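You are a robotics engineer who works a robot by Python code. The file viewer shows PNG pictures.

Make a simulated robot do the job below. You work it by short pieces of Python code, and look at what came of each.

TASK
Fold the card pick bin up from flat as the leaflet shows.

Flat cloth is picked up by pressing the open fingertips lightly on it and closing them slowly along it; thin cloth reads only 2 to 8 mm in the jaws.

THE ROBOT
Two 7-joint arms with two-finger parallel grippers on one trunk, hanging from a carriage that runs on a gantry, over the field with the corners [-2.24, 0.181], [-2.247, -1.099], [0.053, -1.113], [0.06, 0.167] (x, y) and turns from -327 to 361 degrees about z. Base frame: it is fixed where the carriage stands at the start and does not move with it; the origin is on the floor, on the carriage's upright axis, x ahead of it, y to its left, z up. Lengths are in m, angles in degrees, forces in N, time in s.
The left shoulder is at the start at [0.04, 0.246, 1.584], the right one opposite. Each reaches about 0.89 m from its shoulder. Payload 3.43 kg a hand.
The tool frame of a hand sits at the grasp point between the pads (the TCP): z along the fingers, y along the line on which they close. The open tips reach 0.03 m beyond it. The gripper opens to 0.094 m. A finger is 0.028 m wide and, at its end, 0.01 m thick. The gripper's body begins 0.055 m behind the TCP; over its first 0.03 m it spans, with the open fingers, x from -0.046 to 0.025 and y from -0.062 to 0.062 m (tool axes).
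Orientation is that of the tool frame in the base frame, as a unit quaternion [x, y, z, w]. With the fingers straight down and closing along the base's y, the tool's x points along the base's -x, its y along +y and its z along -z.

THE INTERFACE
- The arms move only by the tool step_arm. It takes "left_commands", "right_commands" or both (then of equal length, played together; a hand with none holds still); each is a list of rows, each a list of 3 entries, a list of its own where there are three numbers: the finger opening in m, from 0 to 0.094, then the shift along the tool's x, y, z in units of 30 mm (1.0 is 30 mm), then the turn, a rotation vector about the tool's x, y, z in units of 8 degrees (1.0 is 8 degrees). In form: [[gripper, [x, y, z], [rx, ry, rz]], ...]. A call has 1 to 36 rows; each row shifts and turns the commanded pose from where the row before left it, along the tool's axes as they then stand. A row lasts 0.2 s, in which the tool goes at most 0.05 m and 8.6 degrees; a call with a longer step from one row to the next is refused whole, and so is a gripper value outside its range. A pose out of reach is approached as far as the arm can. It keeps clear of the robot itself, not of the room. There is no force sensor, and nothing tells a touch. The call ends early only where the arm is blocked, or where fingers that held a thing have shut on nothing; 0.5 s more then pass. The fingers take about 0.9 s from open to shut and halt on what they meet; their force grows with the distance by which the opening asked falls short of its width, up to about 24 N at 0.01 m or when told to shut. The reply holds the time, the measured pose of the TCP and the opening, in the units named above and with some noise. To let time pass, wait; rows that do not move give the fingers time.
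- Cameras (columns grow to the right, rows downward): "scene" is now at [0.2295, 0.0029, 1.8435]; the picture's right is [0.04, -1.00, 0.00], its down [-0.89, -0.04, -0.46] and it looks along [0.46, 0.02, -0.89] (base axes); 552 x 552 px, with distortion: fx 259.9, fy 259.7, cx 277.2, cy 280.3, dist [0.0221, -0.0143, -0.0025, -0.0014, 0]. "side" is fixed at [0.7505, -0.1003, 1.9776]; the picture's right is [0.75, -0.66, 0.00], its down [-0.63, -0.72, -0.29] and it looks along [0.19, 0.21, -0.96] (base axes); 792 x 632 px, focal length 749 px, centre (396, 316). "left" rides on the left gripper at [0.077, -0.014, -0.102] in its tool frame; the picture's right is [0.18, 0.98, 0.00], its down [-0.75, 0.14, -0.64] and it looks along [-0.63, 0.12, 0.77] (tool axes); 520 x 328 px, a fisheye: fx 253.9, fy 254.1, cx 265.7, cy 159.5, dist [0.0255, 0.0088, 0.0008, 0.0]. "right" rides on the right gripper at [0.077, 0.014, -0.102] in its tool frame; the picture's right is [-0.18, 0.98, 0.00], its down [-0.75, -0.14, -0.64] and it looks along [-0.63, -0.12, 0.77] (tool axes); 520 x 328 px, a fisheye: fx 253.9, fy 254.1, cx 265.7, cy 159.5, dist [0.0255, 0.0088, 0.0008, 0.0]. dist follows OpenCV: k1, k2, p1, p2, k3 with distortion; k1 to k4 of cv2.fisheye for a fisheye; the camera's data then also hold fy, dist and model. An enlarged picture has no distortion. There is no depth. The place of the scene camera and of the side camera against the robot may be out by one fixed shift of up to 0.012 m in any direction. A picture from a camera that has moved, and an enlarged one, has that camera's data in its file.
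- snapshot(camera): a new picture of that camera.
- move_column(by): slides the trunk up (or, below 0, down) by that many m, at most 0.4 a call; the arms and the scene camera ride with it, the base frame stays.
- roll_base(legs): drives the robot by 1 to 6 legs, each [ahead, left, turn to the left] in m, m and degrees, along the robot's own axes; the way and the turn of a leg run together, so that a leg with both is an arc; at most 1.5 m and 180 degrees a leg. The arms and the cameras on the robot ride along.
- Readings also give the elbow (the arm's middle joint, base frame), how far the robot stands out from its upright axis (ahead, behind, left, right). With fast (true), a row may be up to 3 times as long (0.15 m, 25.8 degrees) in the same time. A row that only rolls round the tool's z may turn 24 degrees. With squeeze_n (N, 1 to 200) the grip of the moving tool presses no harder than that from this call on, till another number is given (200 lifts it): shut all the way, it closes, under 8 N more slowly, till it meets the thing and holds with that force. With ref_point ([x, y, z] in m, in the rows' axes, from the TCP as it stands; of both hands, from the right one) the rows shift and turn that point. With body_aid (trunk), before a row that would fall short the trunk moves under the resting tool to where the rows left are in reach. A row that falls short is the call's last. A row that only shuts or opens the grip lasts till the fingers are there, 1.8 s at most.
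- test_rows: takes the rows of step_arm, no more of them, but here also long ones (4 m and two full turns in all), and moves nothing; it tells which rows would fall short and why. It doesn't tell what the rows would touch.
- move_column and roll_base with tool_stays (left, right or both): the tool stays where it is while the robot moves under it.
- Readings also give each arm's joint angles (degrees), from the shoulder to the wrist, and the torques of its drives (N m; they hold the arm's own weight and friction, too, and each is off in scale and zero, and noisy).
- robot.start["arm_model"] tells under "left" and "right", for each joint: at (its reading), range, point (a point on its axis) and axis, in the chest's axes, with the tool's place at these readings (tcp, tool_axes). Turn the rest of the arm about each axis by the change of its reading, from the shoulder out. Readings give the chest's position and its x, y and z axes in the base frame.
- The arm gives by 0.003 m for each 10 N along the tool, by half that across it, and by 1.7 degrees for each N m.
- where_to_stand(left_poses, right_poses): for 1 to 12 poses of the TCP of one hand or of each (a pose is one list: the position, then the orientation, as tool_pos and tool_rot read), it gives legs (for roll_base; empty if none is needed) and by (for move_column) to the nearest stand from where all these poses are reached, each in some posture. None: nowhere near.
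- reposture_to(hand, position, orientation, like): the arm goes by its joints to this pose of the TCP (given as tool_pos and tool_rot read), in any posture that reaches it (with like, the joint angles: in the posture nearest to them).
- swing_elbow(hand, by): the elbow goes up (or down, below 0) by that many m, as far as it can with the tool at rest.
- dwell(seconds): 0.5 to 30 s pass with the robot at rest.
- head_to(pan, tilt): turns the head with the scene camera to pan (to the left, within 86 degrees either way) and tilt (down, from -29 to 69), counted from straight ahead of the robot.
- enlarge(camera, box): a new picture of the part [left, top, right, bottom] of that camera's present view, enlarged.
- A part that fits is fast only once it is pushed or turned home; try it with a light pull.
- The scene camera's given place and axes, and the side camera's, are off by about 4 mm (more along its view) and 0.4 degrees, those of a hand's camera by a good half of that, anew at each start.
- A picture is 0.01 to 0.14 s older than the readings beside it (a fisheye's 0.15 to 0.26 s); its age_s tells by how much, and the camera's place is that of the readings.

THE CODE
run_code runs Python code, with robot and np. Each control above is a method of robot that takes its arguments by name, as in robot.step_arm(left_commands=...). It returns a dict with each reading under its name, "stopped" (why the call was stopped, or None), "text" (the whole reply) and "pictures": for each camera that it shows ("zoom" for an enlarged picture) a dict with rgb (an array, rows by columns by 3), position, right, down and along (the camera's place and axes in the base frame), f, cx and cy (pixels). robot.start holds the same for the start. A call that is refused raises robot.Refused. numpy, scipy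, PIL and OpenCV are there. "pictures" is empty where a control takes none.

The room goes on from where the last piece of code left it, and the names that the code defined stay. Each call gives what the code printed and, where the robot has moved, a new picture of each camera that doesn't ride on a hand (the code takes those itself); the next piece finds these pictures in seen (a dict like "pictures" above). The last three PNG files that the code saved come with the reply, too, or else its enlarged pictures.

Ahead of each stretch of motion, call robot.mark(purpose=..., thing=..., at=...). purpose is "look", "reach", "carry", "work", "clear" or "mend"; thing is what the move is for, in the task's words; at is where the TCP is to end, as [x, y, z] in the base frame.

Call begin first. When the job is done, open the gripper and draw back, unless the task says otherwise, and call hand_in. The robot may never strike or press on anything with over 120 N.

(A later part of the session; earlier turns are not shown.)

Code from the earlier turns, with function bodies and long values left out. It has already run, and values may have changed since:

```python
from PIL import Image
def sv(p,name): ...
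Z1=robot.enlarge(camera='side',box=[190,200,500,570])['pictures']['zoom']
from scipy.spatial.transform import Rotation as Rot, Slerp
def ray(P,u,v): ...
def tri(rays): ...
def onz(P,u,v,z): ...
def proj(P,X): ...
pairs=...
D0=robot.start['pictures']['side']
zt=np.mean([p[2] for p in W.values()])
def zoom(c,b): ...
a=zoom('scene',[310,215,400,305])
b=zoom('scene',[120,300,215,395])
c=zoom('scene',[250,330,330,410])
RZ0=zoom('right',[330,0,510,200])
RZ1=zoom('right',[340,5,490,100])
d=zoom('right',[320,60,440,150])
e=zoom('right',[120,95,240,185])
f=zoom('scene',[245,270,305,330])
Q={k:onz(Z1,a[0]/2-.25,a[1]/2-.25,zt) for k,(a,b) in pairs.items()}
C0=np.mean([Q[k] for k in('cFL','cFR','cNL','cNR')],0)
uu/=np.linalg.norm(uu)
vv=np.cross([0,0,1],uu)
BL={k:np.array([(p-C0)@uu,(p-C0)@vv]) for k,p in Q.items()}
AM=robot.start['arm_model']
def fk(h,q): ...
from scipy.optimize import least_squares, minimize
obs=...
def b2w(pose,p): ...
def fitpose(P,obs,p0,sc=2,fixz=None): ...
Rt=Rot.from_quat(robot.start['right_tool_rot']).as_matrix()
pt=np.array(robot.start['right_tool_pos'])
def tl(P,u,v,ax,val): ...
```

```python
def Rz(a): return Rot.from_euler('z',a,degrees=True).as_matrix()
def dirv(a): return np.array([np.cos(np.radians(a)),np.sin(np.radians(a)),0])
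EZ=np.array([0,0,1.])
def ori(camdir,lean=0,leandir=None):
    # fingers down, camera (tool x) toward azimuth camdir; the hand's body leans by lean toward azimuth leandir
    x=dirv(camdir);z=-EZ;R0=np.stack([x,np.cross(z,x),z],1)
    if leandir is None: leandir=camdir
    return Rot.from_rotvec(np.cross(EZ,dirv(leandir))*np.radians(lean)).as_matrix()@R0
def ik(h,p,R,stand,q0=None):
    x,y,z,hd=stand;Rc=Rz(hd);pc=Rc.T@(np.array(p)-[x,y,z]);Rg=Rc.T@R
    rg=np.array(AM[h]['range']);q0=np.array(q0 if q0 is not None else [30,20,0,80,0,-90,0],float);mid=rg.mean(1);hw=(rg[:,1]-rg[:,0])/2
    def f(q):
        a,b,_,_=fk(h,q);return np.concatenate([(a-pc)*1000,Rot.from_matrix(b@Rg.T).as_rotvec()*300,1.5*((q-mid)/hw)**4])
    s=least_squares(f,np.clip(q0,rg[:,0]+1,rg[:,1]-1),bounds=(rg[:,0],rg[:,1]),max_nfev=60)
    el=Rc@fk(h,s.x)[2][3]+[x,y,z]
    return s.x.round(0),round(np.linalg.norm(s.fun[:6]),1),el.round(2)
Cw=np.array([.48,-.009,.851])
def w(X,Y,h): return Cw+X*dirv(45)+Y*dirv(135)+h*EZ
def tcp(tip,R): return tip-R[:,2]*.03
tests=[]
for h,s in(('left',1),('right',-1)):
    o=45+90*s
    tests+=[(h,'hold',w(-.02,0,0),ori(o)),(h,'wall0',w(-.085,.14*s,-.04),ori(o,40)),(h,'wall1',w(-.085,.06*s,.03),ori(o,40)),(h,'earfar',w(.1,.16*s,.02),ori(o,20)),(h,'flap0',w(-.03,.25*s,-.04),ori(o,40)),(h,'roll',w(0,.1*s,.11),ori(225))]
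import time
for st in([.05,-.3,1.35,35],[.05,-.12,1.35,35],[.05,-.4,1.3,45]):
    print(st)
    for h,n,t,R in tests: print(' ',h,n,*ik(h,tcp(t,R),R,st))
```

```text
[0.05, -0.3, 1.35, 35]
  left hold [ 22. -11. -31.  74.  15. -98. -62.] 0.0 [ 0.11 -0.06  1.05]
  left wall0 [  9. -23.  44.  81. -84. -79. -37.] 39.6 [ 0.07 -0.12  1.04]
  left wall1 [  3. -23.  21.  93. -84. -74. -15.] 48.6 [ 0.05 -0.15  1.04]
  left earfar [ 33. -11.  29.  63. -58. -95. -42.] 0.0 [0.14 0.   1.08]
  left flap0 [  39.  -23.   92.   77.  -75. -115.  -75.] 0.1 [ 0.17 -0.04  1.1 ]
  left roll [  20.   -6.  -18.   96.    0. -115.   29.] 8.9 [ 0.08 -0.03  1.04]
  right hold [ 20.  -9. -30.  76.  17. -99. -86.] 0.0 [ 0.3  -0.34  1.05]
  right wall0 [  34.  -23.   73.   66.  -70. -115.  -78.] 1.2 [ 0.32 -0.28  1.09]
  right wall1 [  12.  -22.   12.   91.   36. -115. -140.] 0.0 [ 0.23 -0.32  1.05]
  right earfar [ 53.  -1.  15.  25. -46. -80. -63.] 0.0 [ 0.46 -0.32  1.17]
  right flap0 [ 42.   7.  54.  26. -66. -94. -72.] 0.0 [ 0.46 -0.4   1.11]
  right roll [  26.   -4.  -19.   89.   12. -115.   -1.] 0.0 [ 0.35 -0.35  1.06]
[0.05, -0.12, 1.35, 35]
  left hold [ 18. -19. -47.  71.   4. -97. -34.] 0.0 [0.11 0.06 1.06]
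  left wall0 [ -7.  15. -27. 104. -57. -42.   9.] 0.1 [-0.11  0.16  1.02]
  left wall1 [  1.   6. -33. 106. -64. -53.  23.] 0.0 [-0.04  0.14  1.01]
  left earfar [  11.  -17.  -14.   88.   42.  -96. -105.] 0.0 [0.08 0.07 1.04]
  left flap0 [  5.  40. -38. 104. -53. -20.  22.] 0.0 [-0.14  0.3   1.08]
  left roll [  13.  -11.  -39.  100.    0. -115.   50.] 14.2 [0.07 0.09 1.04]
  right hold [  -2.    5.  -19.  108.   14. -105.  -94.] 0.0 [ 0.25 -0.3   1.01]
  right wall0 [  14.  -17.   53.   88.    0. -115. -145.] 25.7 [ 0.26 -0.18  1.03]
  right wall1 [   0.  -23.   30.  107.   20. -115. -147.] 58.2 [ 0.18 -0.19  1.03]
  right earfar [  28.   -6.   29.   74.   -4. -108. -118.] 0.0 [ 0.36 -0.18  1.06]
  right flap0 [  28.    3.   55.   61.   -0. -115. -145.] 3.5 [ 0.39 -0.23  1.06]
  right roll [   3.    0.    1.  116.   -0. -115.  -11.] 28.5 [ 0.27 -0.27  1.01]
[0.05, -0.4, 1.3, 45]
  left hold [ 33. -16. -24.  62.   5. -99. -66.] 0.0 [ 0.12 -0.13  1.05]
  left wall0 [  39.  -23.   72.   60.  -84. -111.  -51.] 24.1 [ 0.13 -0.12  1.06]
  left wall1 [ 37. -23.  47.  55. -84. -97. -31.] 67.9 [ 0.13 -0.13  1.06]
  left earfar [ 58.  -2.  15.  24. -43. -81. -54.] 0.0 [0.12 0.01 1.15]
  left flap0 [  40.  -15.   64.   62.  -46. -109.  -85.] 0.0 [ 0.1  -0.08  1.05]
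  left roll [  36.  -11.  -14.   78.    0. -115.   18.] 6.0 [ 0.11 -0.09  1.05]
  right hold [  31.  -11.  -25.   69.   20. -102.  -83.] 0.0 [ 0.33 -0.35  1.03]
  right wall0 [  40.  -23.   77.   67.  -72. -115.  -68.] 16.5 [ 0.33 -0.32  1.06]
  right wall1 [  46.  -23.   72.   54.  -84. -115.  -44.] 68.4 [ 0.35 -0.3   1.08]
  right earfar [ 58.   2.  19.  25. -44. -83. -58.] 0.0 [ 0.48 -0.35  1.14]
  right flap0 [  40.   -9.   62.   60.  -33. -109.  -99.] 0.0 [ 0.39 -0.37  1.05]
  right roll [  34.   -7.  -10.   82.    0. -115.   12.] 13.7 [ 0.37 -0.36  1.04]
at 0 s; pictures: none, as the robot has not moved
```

```python
tests=[]
for h,s in(('left',1),('right',-1)):
    o=45+90*s;o2=o+25*s
    tests+=[(h,'hold',w(-.02,0,0),ori(o)),(h,'wall0',w(-.085,.14*s,-.04),ori(o2,40)),(h,'wall1',w(-.085,.06*s,.03),ori(o2,40)),(h,'earfar',w(.1,.16*s,.02),ori(o2,20)),(h,'earin',w(.03,.09*s,.02),ori(o2,25)),(h,'flap0',w(-.03,.25*s,-.04),ori(o2,35)),(h,'roll',w(0,.1*s,.11),ori(225)),(h,'pinch',w(0,.1*s,.02),ori(225))]
def marg(h,q):
    rg=np.array(AM[h]['range']);return np.minimum(q-rg[:,0],rg[:,1]-q).min()
t0=time.time();res=[]
for y in(-.05,-.15,-.25):
  for z in(1.42,1.5):
    for hd in(20,35):
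        st=[.05,y,z,hd];o=[]
        for h,n,t,R in tests:
            q,er,el=ik(h,tcp(t,R),R,st,[20,20,-20,70,0,-60,0]);o.append(int(marg(h,q)-er))
        print(st,o)
print(time.time()-t0)
```

```text
[0.05, -0.05, 1.42, 20] [9, 43, 39, 32, 38, 35, 5, 19, 22, 40, 36, 24, 4, 32, 5, 19]
[0.05, -0.05, 1.42, 35] [-8, 43, 35, 28, 32, 41, 7, 12, 22, 39, 39, 18, 8, 31, 4, 18]
[0.05, -0.05, 1.5, 20] [8, 44, 38, 37, 38, 52, 17, 22, 32, 40, 43, 26, 22, -7, 17, 31]
[0.05, -0.05, 1.5, 35] [-26, 38, 32, 31, 30, 47, 12, 13, 35, 40, 42, 31, 22, 26, 16, 30]
[0.05, -0.15, 1.42, 20] [15, 39, 33, 23, 36, 37, 4, 18, 18, 39, 33, 23, 12, 31, 7, 19]
[0.05, -0.15, 1.42, 35] [7, 46, 40, 27, 32, 45, 7, 15, 22, 38, 39, 23, 3, 30, 4, 18]
[0.05, -0.15, 1.5, 20] [20, 52, 48, 39, 41, 54, 17, 27, 25, 38, 36, 0, 25, -6, 19, 28]
[0.05, -0.15, 1.5, 35] [3, 45, 39, 32, 34, 50, 16, 19, 32, 41, 40, 33, 21, 28, 17, 32]
[0.05, -0.25, 1.42, 20] [19, 41, 32, 22, 26, 44, 4, 18, 12, 32, 32, 1, 17, 26, 12, 16]
[0.05, -0.25, 1.42, 35] [13, 49, 41, 25, 29, 43, 7, 17, 18, 43, 38, 28, 16, 28, 7, 20]
[0.05, -0.25, 1.5, 20] [27, 57, 47, 36, 41, 53, 17, 30, 8, 29, 39, -36, 13, -18, 15, 14]
[0.05, -0.25, 1.5, 35] [11, 49, 44, 34, 35, 49, 17, 24, 25, 44, 43, 19, 28, 24, 20, 30]
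11.66804575920105
at 0 s; pictures: none, as the robot has not moved
```

```python
Cw=np.array([.494,.005,.851])
BP0=np.array([.8608,.1339,.851,202.])
tests=[]
for h,s in(('left',1),('right',-1)):
    o=45+90*s;o2=o+25*s
    tests+=[(h,'hold',w(0,0.01*s,0),ori(o,10)),(h,'wall0',w(-.09,.14*s,-.04),ori(o2,40)),(h,'wall1',w(-.085,.06*s,.03),ori(o2,40)),(h,'earfar',w(.1,.16*s,.02),ori(o2,20)),(h,'earin',w(.03,.09*s,.02),ori(o2,25)),(h,'flap0',w(-.04,.25*s,-.04),ori(o2,35)),(h,'roll',w(0,.1*s,.11),ori(225)),(h,'pinch',w(0,.1*s,.02),ori(225))]
tests+=[('right','drag0',b2w(BP0,[.115,0,.007]),ori(202,28)),('right','drag1',w(-.115,0,.007),ori(225,28)),('left','grip0',w(-.02,.078,.03),ori(225)),('left','grip1',w(.085,.02,.03),ori(135))]
for st in([.052,-.1,1.455,27],):
    print(st)
    for h,n,t,R in tests:
        q,er,el=ik(h,tcp(t,R),R,st,[20,20,-20,70,0,-60,0]);print(' ',h,n,q,er,el,marg(h,q))

HS=('left','right')
cmd={};last=robot.start
def sync(r,hs=HS):
    for h in hs:
        g=cmd[h][2] if h in cmd else .094
        cmd[h]=(np.array(r[h+'_tool_pos'],float),Rot.from_quat(r[h+'_tool_rot']).as_matrix(),g)
sync(robot.start)
def ang(A,B): return np.degrees(Rot.from_matrix(A.T@B).magnitude())
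def mix(a,b,t): return (a[0]+(b[0]-a[0])*t,a[1]@Rot.from_rotvec(Rot.from_matrix(a[1].T@b[1]).as_rotvec()*t).as_matrix(),a[2]+(b[2]-a[2])*t)
def path(start,wps,wmax=8.0):
    # wps: (pos,R,grip,step per row,blend radius); gives one pose per row
    P=[start]+[(np.array(x[0],float),x[1],x[2]) for x in wps];V=[None]+[x[3] for x in wps];B=[0]+[x[4] if len(x)>4 else 0 for x in wps];B[-1]=0
    out=[];dense=[(P[0],V[1])]
    def flush(dense):
        T=[0]
        for (a,_),(b,v) in zip(dense[:-1],dense[1:]):
            T.append(T[-1]+max(np.linalg.norm(b[0]-a[0])/v,ang(a[1],b[1])/wmax,abs(b[2]-a[2])/.025,1e-9))
        n=max(1,int(np.ceil(T[-1]-1e-6)))
        for k in range(1,n+1):
            t=T[-1]*k/n;i=min(max(np.searchsorted(T,t),1),len(T)-1)
            out.append(mix(dense[i-1][0],dense[i][0],min(1,(t-T[i-1])/(T[i]-T[i-1]))))
    for i in range(1,len(P)):
        if B[i]>0:
            l0=max(np.linalg.norm(P[i][0]-P[i-1][0]),1e-6);l1=max(np.linalg.norm(P[i+1][0]-P[i][0]),1e-6)
            a=mix(P[i],P[i-1],min(.5,B[i]/l0));b=mix(P[i],P[i+1],min(.5,B[i]/l1));dense.append((a,V[i]))
            for t in np.linspace(0,1,11)[1:]: dense.append((mix(mix(a,P[i],t),mix(P[i],b,t),t),V[i]+(V[i+1]-V[i])*t))
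        else:
            dense.append((P[i],V[i]));flush(dense);dense=[(P[i],V[i])]
    return out
def rows(start,poses):
    o=[];a=start
    for b in poses:
        o.append([float(np.clip(b[2],0,.094)),(a[1].T@(b[0]-a[0])/.03).tolist(),(np.degrees(Rot.from_matrix(a[1].T@b[1]).as_rotvec())/8).tolist()]);a=b
    return o
def padded(pl):
    n=max(len(v) for v in pl.values());return {h:v+[v[-1]]*(n-len(v)) for h,v in pl.items()},n
def test(every=1,**pl):
    pl,n=padded(pl);idx=sorted(set(list(range(every-1,n,every))+[n-1]))
    print(n,'rows:',robot.test_rows(**{h+'_commands':rows(cmd[h],[v[i] for i in idx]) for h,v in pl.items()})['text'])
def show(r,hs=HS):
    print('t',r['time'],'stopped',r['stopped'],'chest',r.get('chest position'))
    for h in hs:
        print(h,r[h+'_tool_pos'],'err mm',((np.array(r[h+'_tool_pos'])-cmd[h][0])*1000).round(1),'deg',round(ang(cmd[h][1],Rot.from_quat(r[h+'_tool_rot']).as_matrix()),2),'grip',r[h+'_gripper_width'],'\n   q',r[h+'_joint angles'],'tau',r[h+'_joint torques'])
LOG=[]
def run(kw={},**pl):
    global last
    pl,n=padded(pl)
    for i in range(0,n,36):
        r=robot.step_arm(**{h+'_commands':rows(cmd[h],v[i:i+36]) for h,v in pl.items()},**kw);last=r;LOG.append({k:v for k,v in r.items() if k!='pictures'})
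        for h,v in pl.items(): cmd[h]=v[i:i+36][-1]
        bad=r['stopped'] or any(np.linalg.norm(np.array(r[h+'_tool_pos'])-cmd[h][0])>.008 for h in pl)
        if bad: show(r,pl);print(r['text']);raise RuntimeError('stopped')
    show(r,pl);return r
def mark(p,t,at): robot.mark(purpose=p,thing=t,at=[round(float(x),4) for x in at])
```

```text
[0.052, -0.1, 1.455, 27]
  left hold [ 36.  -4. -59.  53. -55. -52.  36.] 0.0 [0.19 0.19 1.19] 19.0
  left wall0 [ -5.  25. -56.  93.   1. -30.  15.] 0.0 [-0.09  0.24  1.14] 48.0
  left wall1 [ -1.  18. -58.  98.   1. -44.  14.] 0.0 [-0.05  0.21  1.12] 41.0
  left earfar [ 11.   8. -20.  81. -46. -62.  19.] 0.0 [0.04 0.21 1.13] 31.0
  left earin [ 13.  13. -43.  86. -35. -55.  32.] 0.0 [0.04 0.23 1.13] 36.0
  left flap0 [-13.  33. -37.  98. -17. -29.  17.] 0.0 [-0.14  0.27  1.16] 46.0
  left roll [  11.   -4.  -41.   92.   21. -104.   39.] 0.0 [0.07 0.14 1.13] 11.0
  left pinch [ 12.  -5. -29.  75. -41. -88.  88.] 0.0 [0.08 0.14 1.13] 18.0
  right hold [ 11.  -5.   1.  73. -56. -84. -53.] 0.0 [ 0.27 -0.23  1.13] 18.0
  right wall0 [ 26.  47. -62.  65. -45.  17.   5.] 0.0 [ 0.41 -0.45  1.24] 39.0
  right wall1 [ 21.  53. -58.  90. -44.   3.  19.] 0.0 [ 0.4  -0.48  1.25] 40.0
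  right earfar [ 36.   7.  12.  36. -52. -67. -47.] 0.0 [ 0.42 -0.24  1.2 ] 30.0
  right earin [ 19.  -8.  32.  65. -64. -83. -47.] 0.0 [ 0.3  -0.21  1.14] 15.0
  right flap0 [ 48.  37. -94.  33. -42.  40.   8.] 0.0 [ 0.47 -0.36  1.26] 31.0
  right roll [   9.    3.  -12.   96.   18. -104.  -24.] 0.0 [ 0.28 -0.27  1.12] 11.0
  right pinch [ 11.   1.   1.  78. -47. -89.  28.] 0.0 [ 0.29 -0.26  1.13] 24.0
  right drag0 [ 50.  -7. -22.  11.  -0. -34.  27.] 2.6 [ 0.42 -0.13  1.26] 9.0
  right drag1 [-11.  37. -47. 110.   3. -53.  37.] 0.0 [ 0.26 -0.48  1.17] 34.0
  left grip0 [  9.  -7. -36.  79. -14. -90.  68.] 0.0 [0.07 0.12 1.13] 16.0
  left grip1 [ 41. -14. -36.  34. -44. -70.   6.] 0.0 [0.23 0.15 1.23] 9.0
at 0 s; pictures: none, as the robot has not moved
```

```python
st=[.052,-.085,1.43,26]
Rd=ori(202,30);pd=tcp(b2w(BP0,[.118,0,.007]),Rd)
print(ik('right',pd,Rd,st,[20,20,-20,70,0,-60,0]))
print([(n,int(marg(h,ik(h,tcp(t,R),R,st,[20,20,-20,70,0,-60,0])[0]))) for h,n,t,R in tests])
th=np.radians(26.1);V=np.array([[np.sin(th),-(1-np.cos(th))],[1-np.cos(th),np.sin(th)]])/th
leg=np.linalg.solve(V,[.0527,-.082]);print(leg)
mark('reach','flat card pick bin',pd)
r=robot.roll_base(legs=[[float(leg[0]),float(leg[1]),26.1]]);print(r['text'])
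H1=robot.snapshot(camera='right')['pictures']['right']
r=robot.move_column(by=-.153);print(r['text']);last=r;sync(r)
H2=robot.snapshot(camera='right')['pictures']['right']
Image.fromarray(np.vstack([H1['rgb'],H2['rgb']])).resize((1040,1312),Image.LANCZOS).save('a.png')
```

```text
(array([ 46.,   7., -52.,  35., -21., -40.,  67.]), np.float64(0.0), array([ 0.43, -0.19,  1.21]))
[('hold', 18), ('wall0', 46), ('wall1', 41), ('earfar', 30), ('earin', 35), ('flap0', 40), ('roll', 7), ('pinch', 17), ('hold', 13), ('wall0', 43), ('wall1', 38), ('earfar', 27), ('earin', 8), ('flap0', 29), ('roll', 7), ('pinch', 21), ('drag0', 27), ('drag1', 29), ('grip0', 16), ('grip1', 10)]
[ 0.0331 -0.0926]
time: 1.9
left_tool_pos: [0.2791, 0.3507, 1.0877]
left_tool_rot: [-0.224, 0.975, -0.001, 0.001]
left_gripper_width: 0.0941
left_joint angles: [-5.9, -1.3, 8.2, 106.3, -2.0, -100.2, -6.3]
left_joint torques: [9.21, 1.89, -0.4, 8.67, -0.04, -0.01, -0.06]
left_elbow: [-0.0222, 0.1521, 1.2446]
right_tool_pos: [0.6729, 0.0181, 1.151]
right_tool_rot: [-0.223, 0.975, 0.0, 0.0]
right_gripper_width: 0.0939
right_joint angles: [31.7, -3.5, -6.7, 67.7, 3.0, -99.5, 4.6]
right_joint torques: [18.81, -3.1, 0.8, 9.69, -0.13, 0.01, 0.12]
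right_elbow: [0.3675, -0.1779, 1.3114]
trunk travel left (down, up): [-0.737, 0.044]
robot x, y, heading: [0.0524, -0.0806, 25.8]
stands out: [0.648, 0.094, 0.355, 0.307]
chest position: [0.052, -0.0838, 1.5827]
chest axes: [[0.9006, 0.4346, -0.0001], [-0.4346, 0.9006, -0.0001], [0.0, 0.0001, 1.0]]
head pan, tilt: [2.4, 62.7]
time: 4.3
left_tool_pos: [0.2799, 0.3521, 0.9343]
left_tool_rot: [-0.224, 0.975, -0.001, 0.001]
left_gripper_width: 0.0941
left_joint angles: [-5.9, -1.2, 8.1, 106.2, -1.9, -100.2, -6.4]
left_joint torques: [8.69, 1.92, -0.34, 8.44, -0.01, 0.13, -0.11]
left_elbow: [-0.0205, 0.1522, 1.0917]
right_tool_pos: [0.6723, 0.0188, 0.9989]
right_tool_rot: [-0.223, 0.975, 0.0, 0.0]
right_gripper_width: 0.0939
right_joint angles: [31.7, -3.6, -5.9, 67.8, 0.2, -99.6, 6.7]
right_joint torques: [18.98, -2.91, 0.52, 9.27, -0.06, 0.01, 0.17]
right_elbow: [0.367, -0.179, 1.1564]
trunk travel left (down, up): [-0.584, 0.197]
robot x, y, heading: [0.0526, -0.0808, 25.8]
stands out: [0.649, 0.094, 0.355, 0.307]
chest position: [0.0517, -0.0835, 1.4308]
chest axes: [[0.9004, 0.435, 0.0], [-0.435, 0.9004, 0.0], [0.0, 0.0, 1.0]]
head pan, tilt: [2.4, 62.7]
at 4 s; pictures: scene, side, a.png
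```

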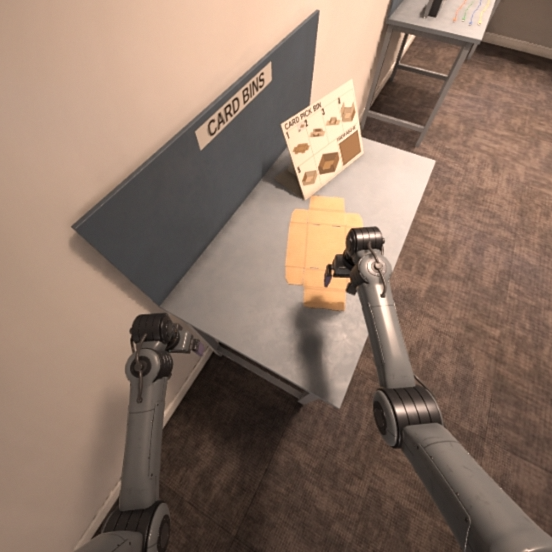

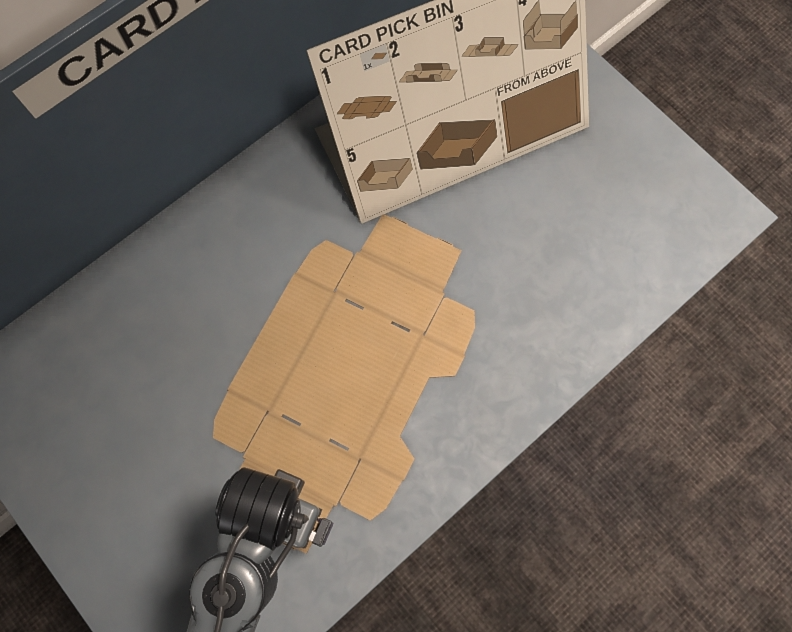

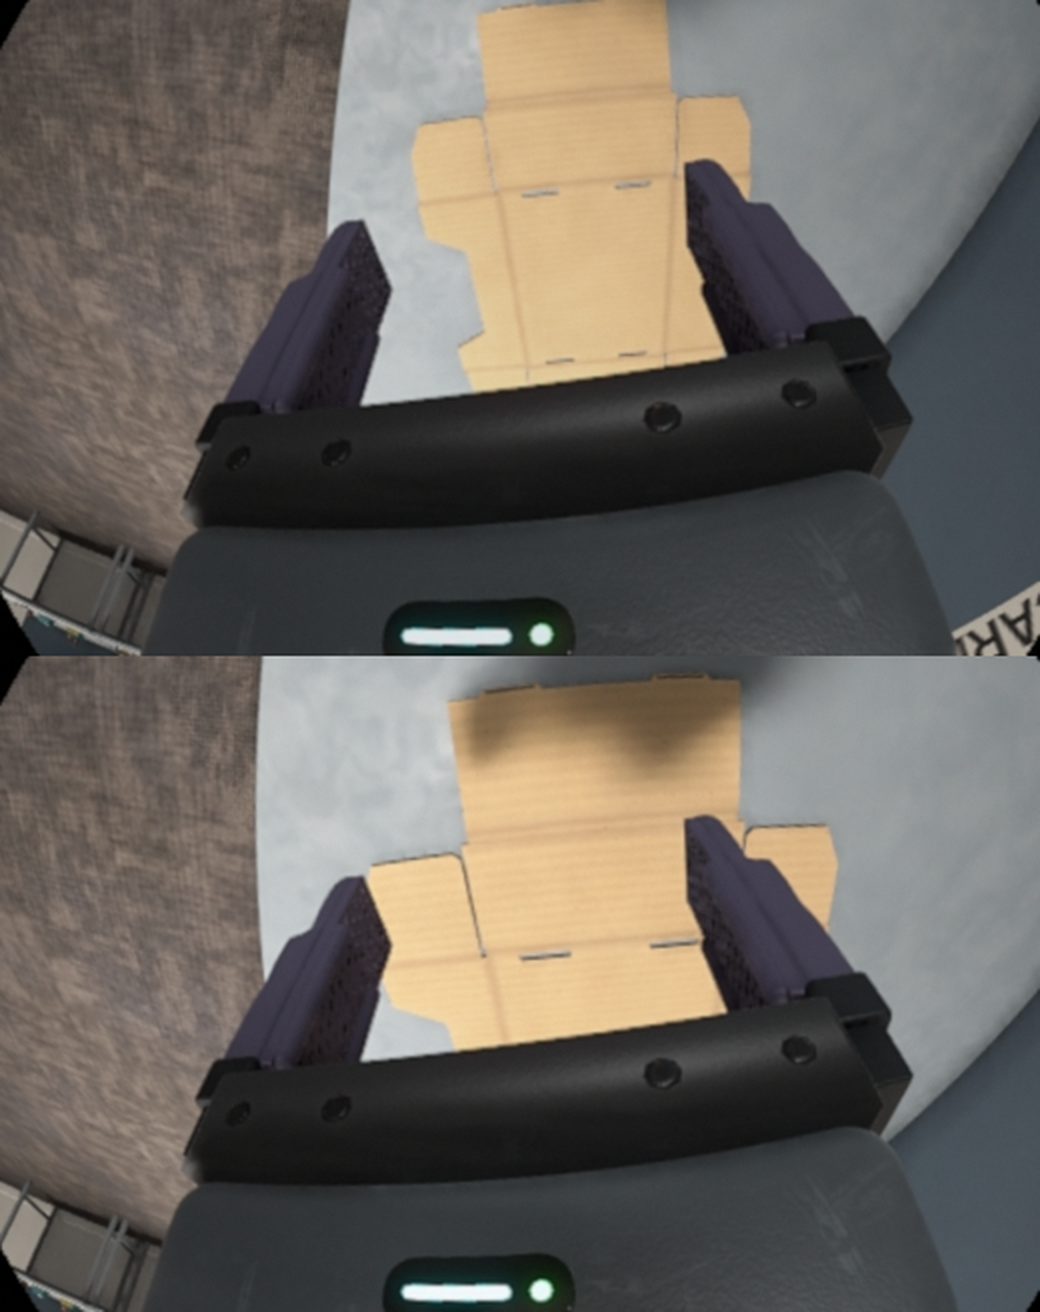

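```python
H3=zoom('right',[175,0,430,200]);Image.fromarray(H3['rgb']).resize((1040,1040),Image.LANCZOS).save('a.png')
for k in ('near_in_L','near_in_R','slotNL','slotNR','cNR','eFN1','eBN1','eBN2','near_out_R'): print(k,(proj(H3,b2w(BP0,BL[k]))[0]+.5)*2-.5)
S1=zoom('scene',[200,270,400,420]);Image.fromarray(S1['rgb']).resize((1104,1104),Image.LANCZOS).save('b.png')
print(fitpose(H1,{'near_in_R':(477,14),'slotNL':(632,185),'slotNR':(540,194),'slotFL':(632,354),'slotFR':(560,361),'eFN1':(418,126),'eBN1':(741,96),'n1':(458,349),'n4':(427,239)},BP0))
```

```text
near_in_L [734.5007 235.8746]
near_in_R [200.0159 308.3971]
slotNL [576.6165 730.7643]
slotNR [367.5926 750.7601]
cNR [272.3184 751.3814]
eFN1 [ 83.2849 603.2508]
eBN1 [880.5983 514.5177]
eBN2 [898.1784 579.2649]
near_out_R [231.674  573.4434]
(array([  0.8608,   0.1316,   0.8547, 201.9435]), np.float64(1.0179410888019333))
at 4 s; pictures: a.png, b.png
```

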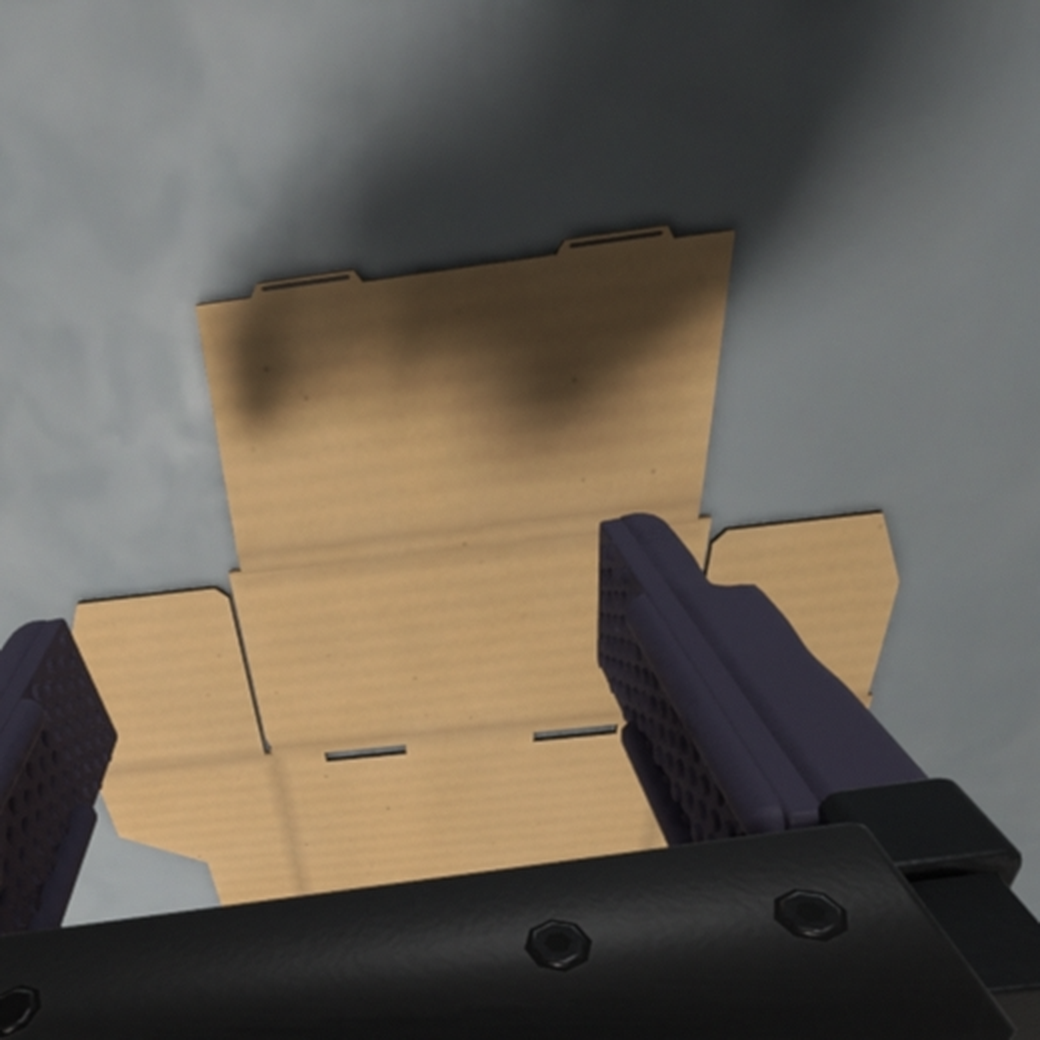

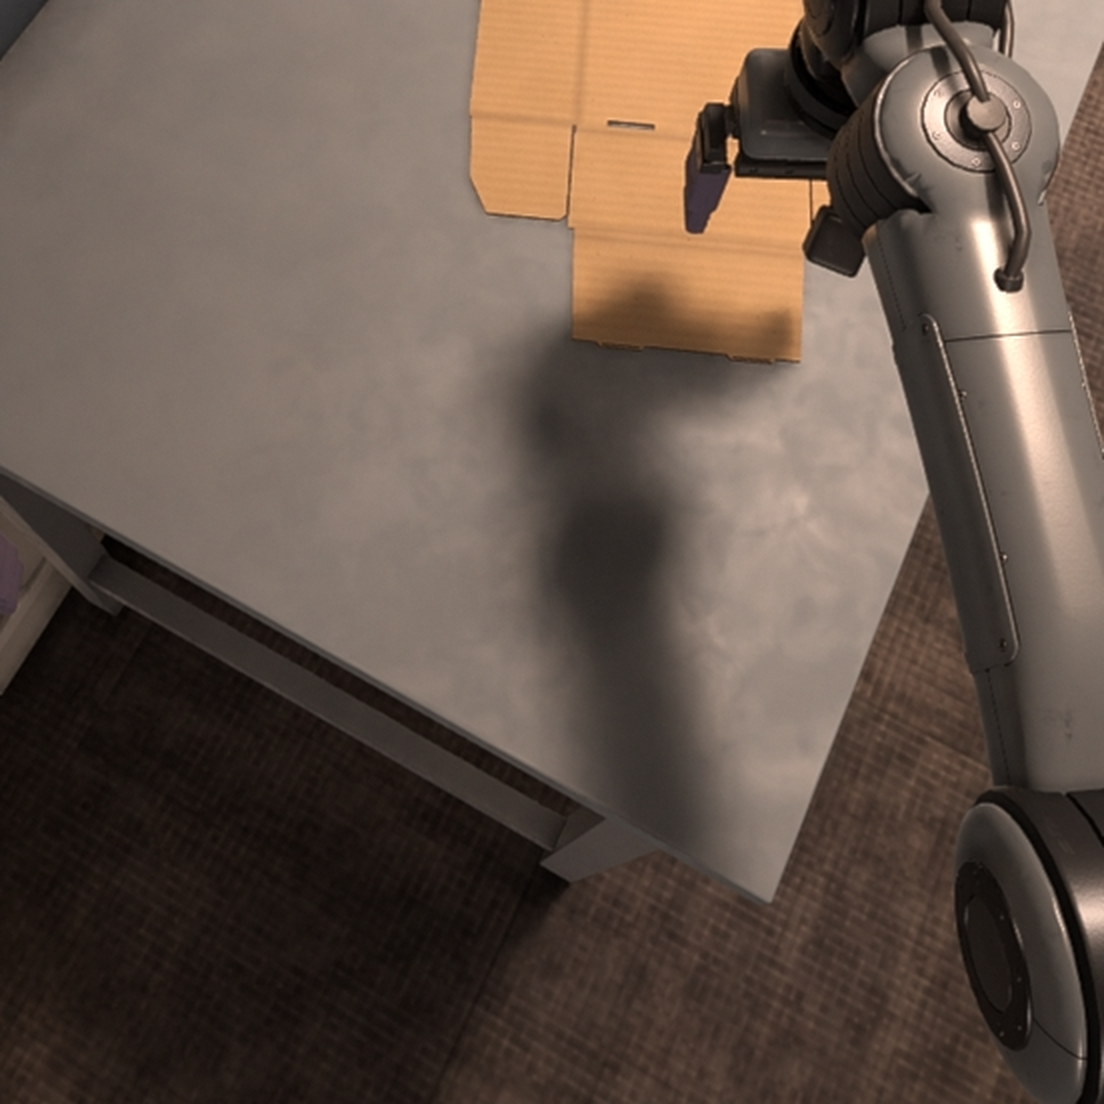

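```python
o3={'near_in_L':(735,231),'near_in_R':(197,305),'slotNL':(575,733),'slotNR':(366,753),'cNR':(268,754),'eFN1':(78,604),'eBN1':(882,513),'eBN2':(899,580),'near_out_R':(229,573),'near_out_L':(711,518)}
BP1,e1=fitpose(H3,o3,BP0);print(BP1,e1)
BPs,e2=fitpose(S1,{'near_in_L':(573,339),'near_in_R':(800,360),'slotNL':(631,125),'cNL':(574,125),'eBN1':(486,212),'near_out_L':(567,227),'backN':(468,115)},BP0);print(BPs,e2)
for u,v in[(771,899),(0,462),(930,492)]: print(onz(S1,u/2-.25,v/2-.25,BPs[2]-.003)+BP1[:3]-BPs[:3])
ZC=BP1[2]
Rd=ori(202,27);hl=.0135*np.sin(np.radians(27))
pd=tcp(b2w(BP1,[.112,0,hl]),Rd)
P1=path(cmd['right'],[(pd+[0,0,.03],Rd,.08,.04,.02),(pd+[0,0,.004],Rd,.08,.012)])
Cw=np.array([.494,.005,ZC]);Rd1=ori(225,27);pd1=tcp(w(-.112,0,hl),Rd1)
P2=path(P1[-1],[(pd+.2*(pd1-pd),Rd,.08,.03,.02),(pd1,Rd1,.08,.03)])
test(right=P1+P2)
```

```text
[  0.8601   0.1327   0.8533 201.9484] 1.188368168225793
[  0.8582   0.1277   0.8564 202.1524] 1.0722519179200276
[ 0.3608 -0.1263  0.8503]
[0.3624 0.368  0.8503]
[ 0.6073 -0.1282  0.8503]
19 rows: every row is in reach
at 4 s; pictures: scene, side
```

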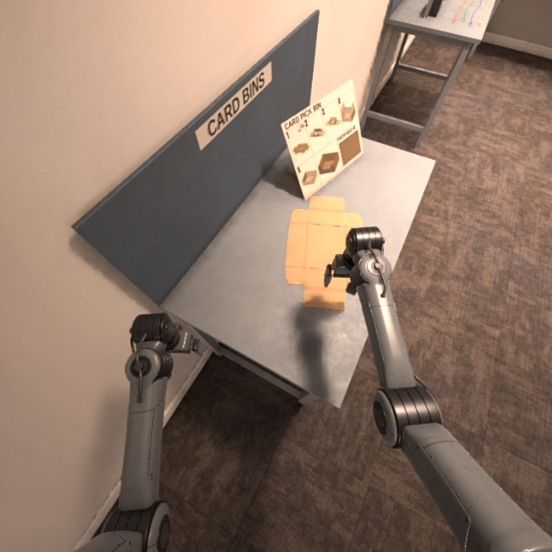

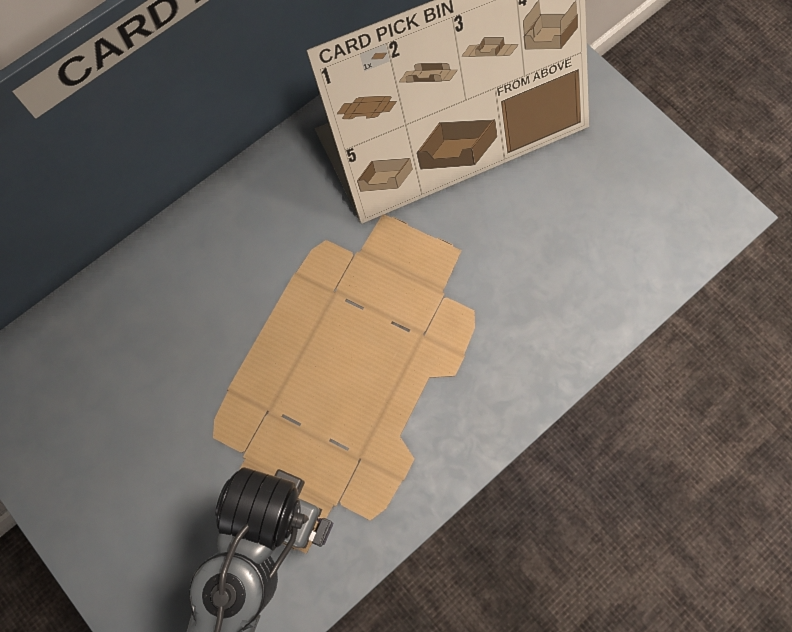

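```python
K=np.array([.361,-.126,ZC]);Cw=K+[.134,.134,0];pd1=tcp(w(-.112,0,hl),Rd1)
def force(h,r1,r0):
    p,R,pts,axs=fk(h,r1[h+'_joint angles']);tip=p+R[:,2]*.03
    J=np.cross(axs,tip-pts);dt=np.array(r1[h+'_joint torques'])-np.array(r0[h+'_joint torques'])
    Wt=np.array([1,1,1.5,1.5,4,4,4])[:,None]
    F=np.linalg.lstsq(J*Wt,dt*Wt[:,0],rcond=None)[0];return (np.array(r1['chest axes']).T@F).round(1)
mark('reach','flat card pick bin',pd)
r0=run(right=P1)
r1=run(right=path(cmd['right'],[(pd-[0,0,.002],Rd,.08,.003)]))
print(force('right',r1,r0))
sv(zoom('right',[120,40,430,230]),'a.png')
```

```text
t 5.9 stopped None chest [0.0517, -0.0835, 1.4308]
right [0.7434, 0.0847, 0.8897] err mm [-0.2 -1.  -0.4] deg 0.21 grip 0.0801 
   q [39.7, -5.4, -14.1, 33.6, 5.7, -47.6, 14.1] tau [20.4, -3.65, 1.11, 9.54, 0.06, 0.38, 0.14]
t 6.7 stopped None chest [0.0518, -0.0836, 1.4309]
right [0.7436, 0.0861, 0.8858] err mm [0.  0.4 1.7] deg 0.21 grip 0.08 
   q [40.6, -5.6, -14.0, 31.3, 5.4, -46.2, 14.3] tau [18.21, -3.55, 1.06, 7.0, -0.07, 0.39, 0.16]
[ 3.3  2.1 -7.7]
at 7 s; pictures: scene, side, a.png
```

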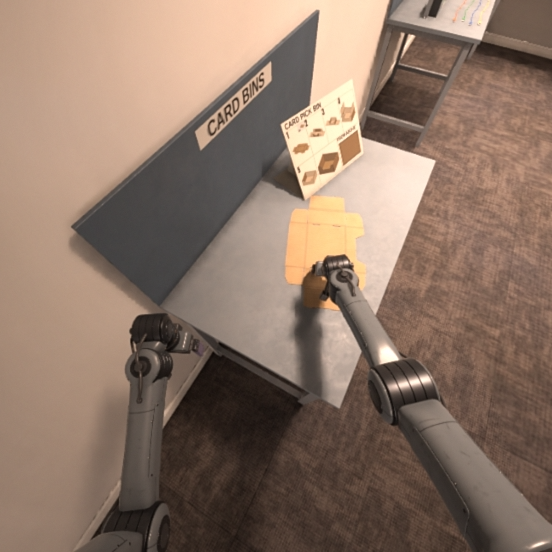

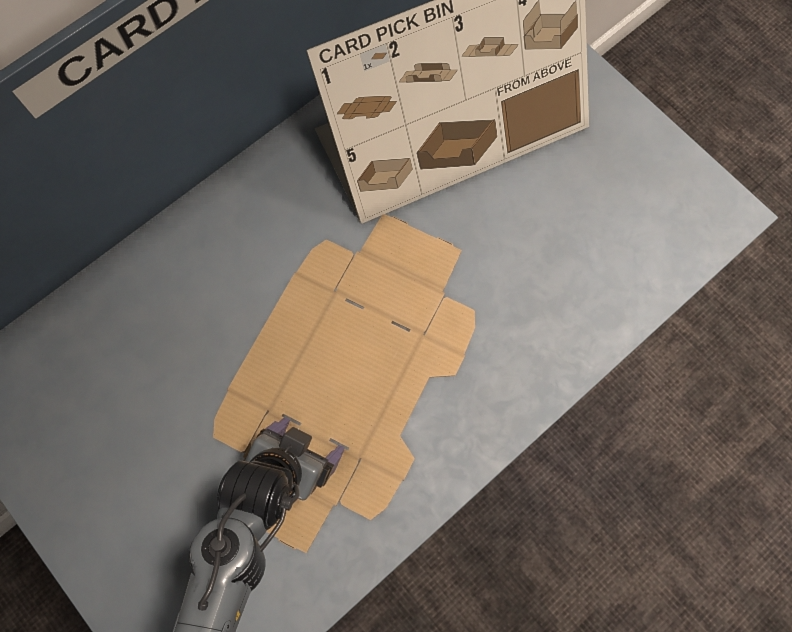

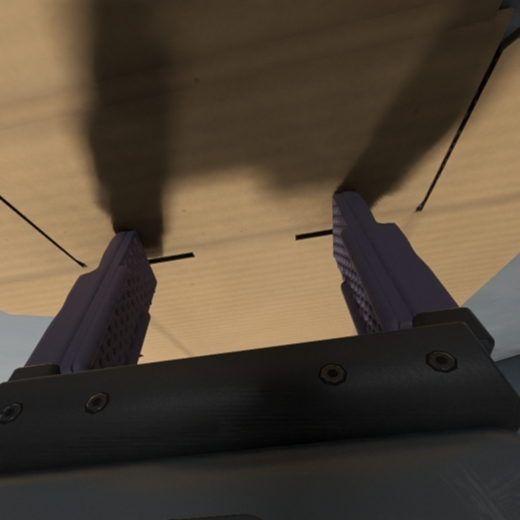

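```python
dz=np.array([0,0,-.002])
def cardmask(rgb):
    a=rgb.astype(float);return (a[...,0]>1.42*a[...,2])&(a[...,0]>120)
mark('carry','flat card pick bin',pd1)
r=run(right=path(cmd['right'],[(pd+dz+.03*(pd1-pd),Rd,.08,.012,.005),(pd+dz+.18*(pd1-pd),Rd,.08,.025)]));print(force('right',r,r0))
m=cardmask(robot.snapshot(camera='side')['pictures']['side']['rgb']);fr=m[235:255,400:430].mean();print('card left at far end',fr)
if fr<.2:
    r=run(right=path(cmd['right'],[(pd+dz+.93*(pd1-pd),Rd1,.08,.028,.01),(pd1+dz,Rd1,.08,.015)]))
    S1=zoom('scene',[170,240,400,470]);Image.fromarray(S1['rgb']).resize((1104,1104),Image.LANCZOS).save('b.png')
```

```text
t 7.9 stopped None chest [0.0518, -0.0834, 1.4308]
right [0.6841, 0.0552, 0.8869] err mm [ 1.2 -0.5  2.8] deg 0.13 grip 0.0801 
   q [22.7, -2.2, -16.7, 60.4, 9.3, -57.0, 12.1] tau [15.37, -3.01, 0.71, 9.25, 0.1, 0.19, 0.08]
[-0.8 -0.4 -2.9]
card left at far end 0.1
t 10.7 stopped None chest [0.0522, -0.0834, 1.4309]
right [0.4097, -0.081, 0.8859] err mm [ 3.5 -0.2  1.8] deg 0.68 grip 0.0801 
   q [-29.4, 10.5, -16.3, 114.8, -1.0, -56.3, 1.5] tau [-2.39, 0.48, -0.1, 6.47, -0.2, -0.49, 0.1]
at 11 s; pictures: scene, side, b.png
```

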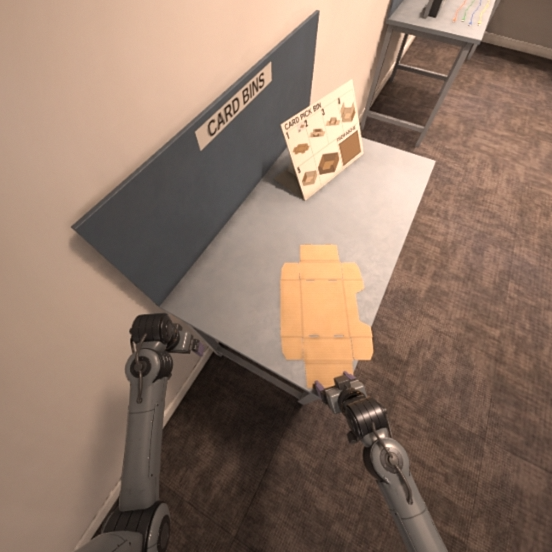

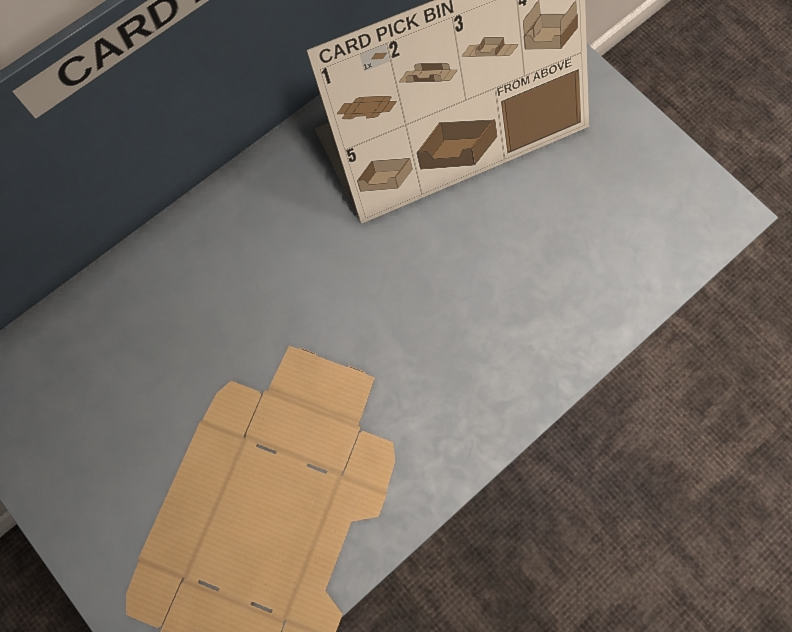

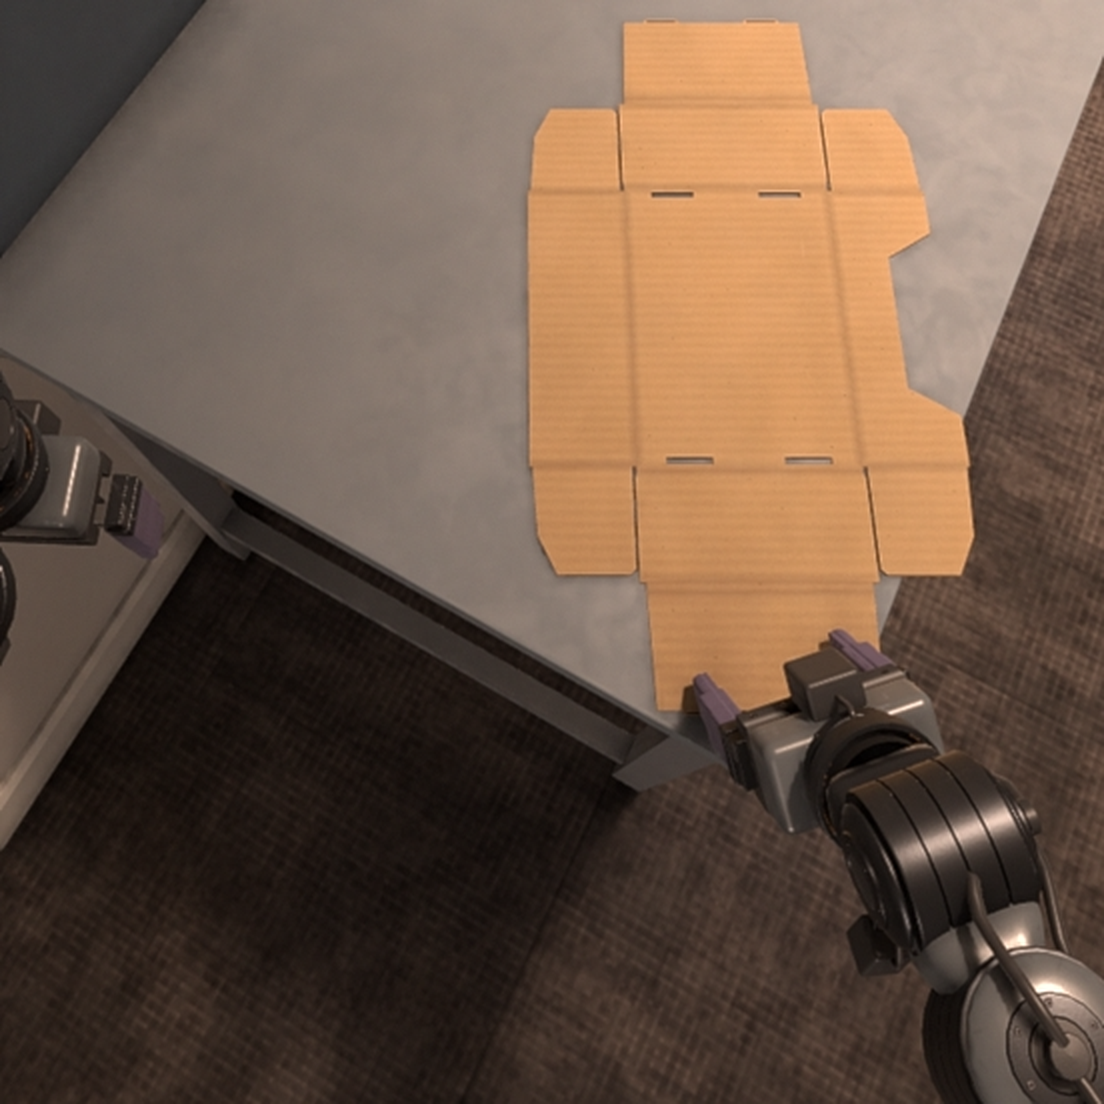

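```python
OFF=BP1-BPs
BPn,e2=fitpose(S1,{'near_in_L':(657,709),'far_in_L':(624,23),'far_in_R':(798,24),'slotNL':(690,460),'slotNR':(808,460),'slotFL':(672,194),'slotFR':(779,194),'cNL':(635,467),'cNR':(866,467),'eBN1':(555,574),'eFN1':(962,574),'backN':(529,465),'backF':(528,191)},BP0);print(BPn,e2,BPn+OFF)
BP=BPn+OFF
def w2b(pose,X): return Rz(pose[3]).T@(np.array(X)-pose[:3])
def tippt(h,x,y,z=.03,r=None):
    r=r or last;return np.array(r[h+'_tool_pos'])+Rot.from_quat(r[h+'_tool_rot']).as_matrix()@[x,y,z]
print(w2b(BP,tippt('right',.0135,.045)),w2b(BP,tippt('right',.0135,-.045)))
# how far had it come after the first 0.067 m?
m0=cardmask(D0['rgb']);
def topmost(m):
    mm=m[230:330,270:345];ys,xs=np.nonzero(mm);i=ys.argmin();return xs[ys==ys.min()].mean()+270,ys.min()+230
print(onz(D0,*topmost(m0),zt),onz(D0,*topmost(m),zt))
Image.fromarray((np.dstack([m0,m,cardmask(seen['side']['rgb'])])*255).astype(np.uint8)).save('b.png')
sv(zoom('right',[120,40,430,230]),'a.png')
```

```text
[  0.6245   0.0343   0.8565 208.1035] 1.223490184720788 [  0.6264   0.0392   0.8534 207.8995]
[ 0.259  -0.0388 -0.0003] [ 0.2328  0.0473 -0.0003]
[0.9687 0.3181 0.8607] [0.9314 0.303  0.8607]
at 11 s; pictures: b.png, a.png
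```

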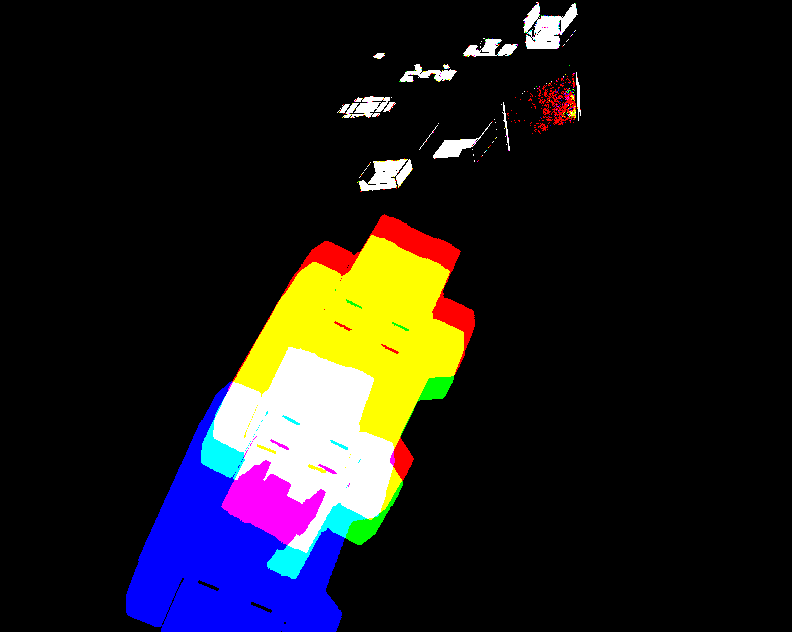

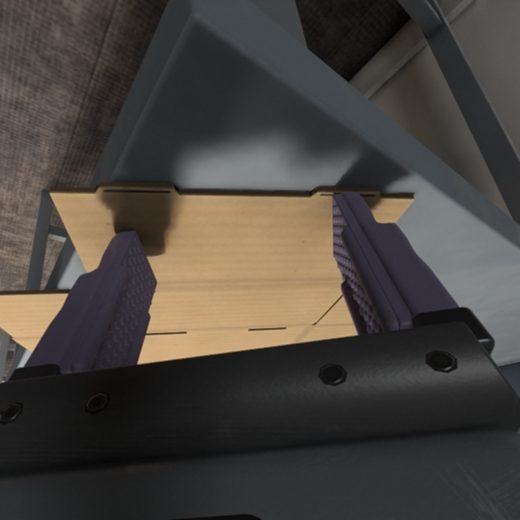

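```python
def autofit(p0,hull=None):
    # blank's pose from its four slots and flat outline in the scene camera
    pass
Rh=ori(298,0);ph=tcp(b2w(BP,[-.028,.008,0]),Rh);c0=cmd['right']
P=path(c0,[(c0[0]+[0,0,.03],c0[1],.08,.025,.02),(ph+[0,0,.03],Rh,.06,.045,.02),(ph+[0,0,.005],Rh,.06,.015,.003),(ph-[0,0,.0015],Rh,.06,.004)])
test(right=P)
```

```text
14 rows: every row is in reach
at 11 s; pictures: scene, side
```

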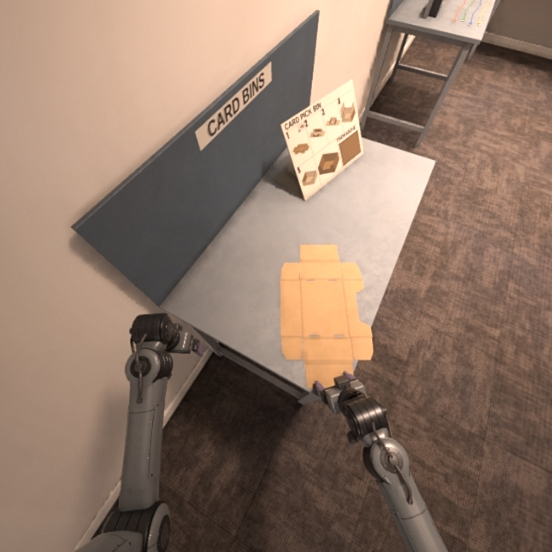

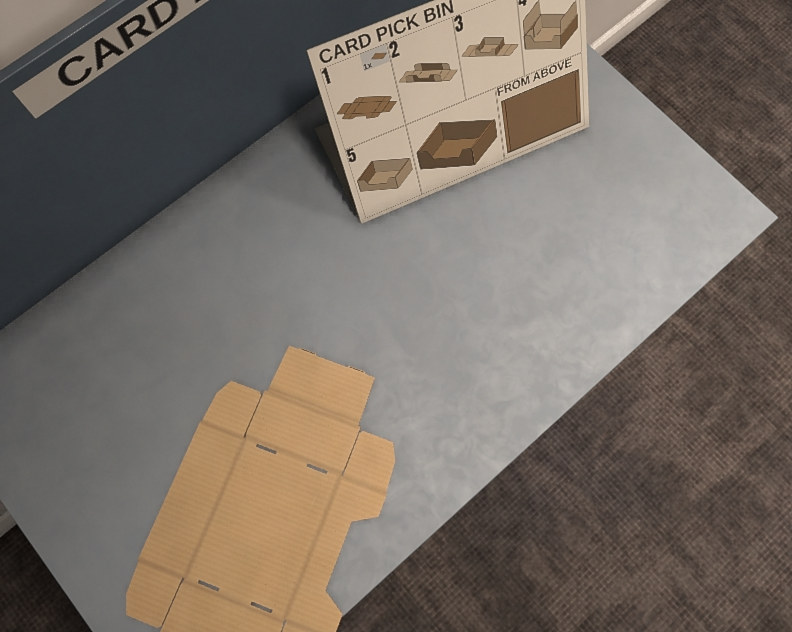

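```python
mark('mend','flat card pick bin',ph)
r=run(right=P)
tgt=np.array([.474,.002,ZC]);dv=tgt-BP[:3];dv[2]=0;c0=cmd['right']
mark('carry','flat card pick bin',c0[0]+dv)
r=run(right=path(c0,[(c0[0]+dv,Rh,.06,.022)]))
S1=zoom('scene',[210,250,410,450]);Image.fromarray(S1['rgb']).resize((1104,1104),Image.LANCZOS).save('b.png')
```

```text
t 13.8 stopped None chest [0.0517, -0.0835, 1.4311]
right [0.6569, 0.0456, 0.8831] err mm [2.  0.3 1.2] deg 0.27 grip 0.0603 
   q [41.6, 0.4, -16.4, 35.0, -38.1, -71.5, -43.5] tau [18.95, -1.2, 2.26, 7.12, 0.09, 0.07, 0.09]
t 15.8 stopped None chest [0.0519, -0.0834, 1.4309]
right [0.5022, 0.0047, 0.8832] err mm [-0.3 -3.3  1.3] deg 0.22 grip 0.0601 
   q [10.4, -1.8, -8.7, 79.5, -56.2, -90.0, -27.2] tau [11.34, -3.25, 1.06, 7.69, -0.13, -0.18, 0.1]
at 16 s; pictures: scene, side, b.png
```

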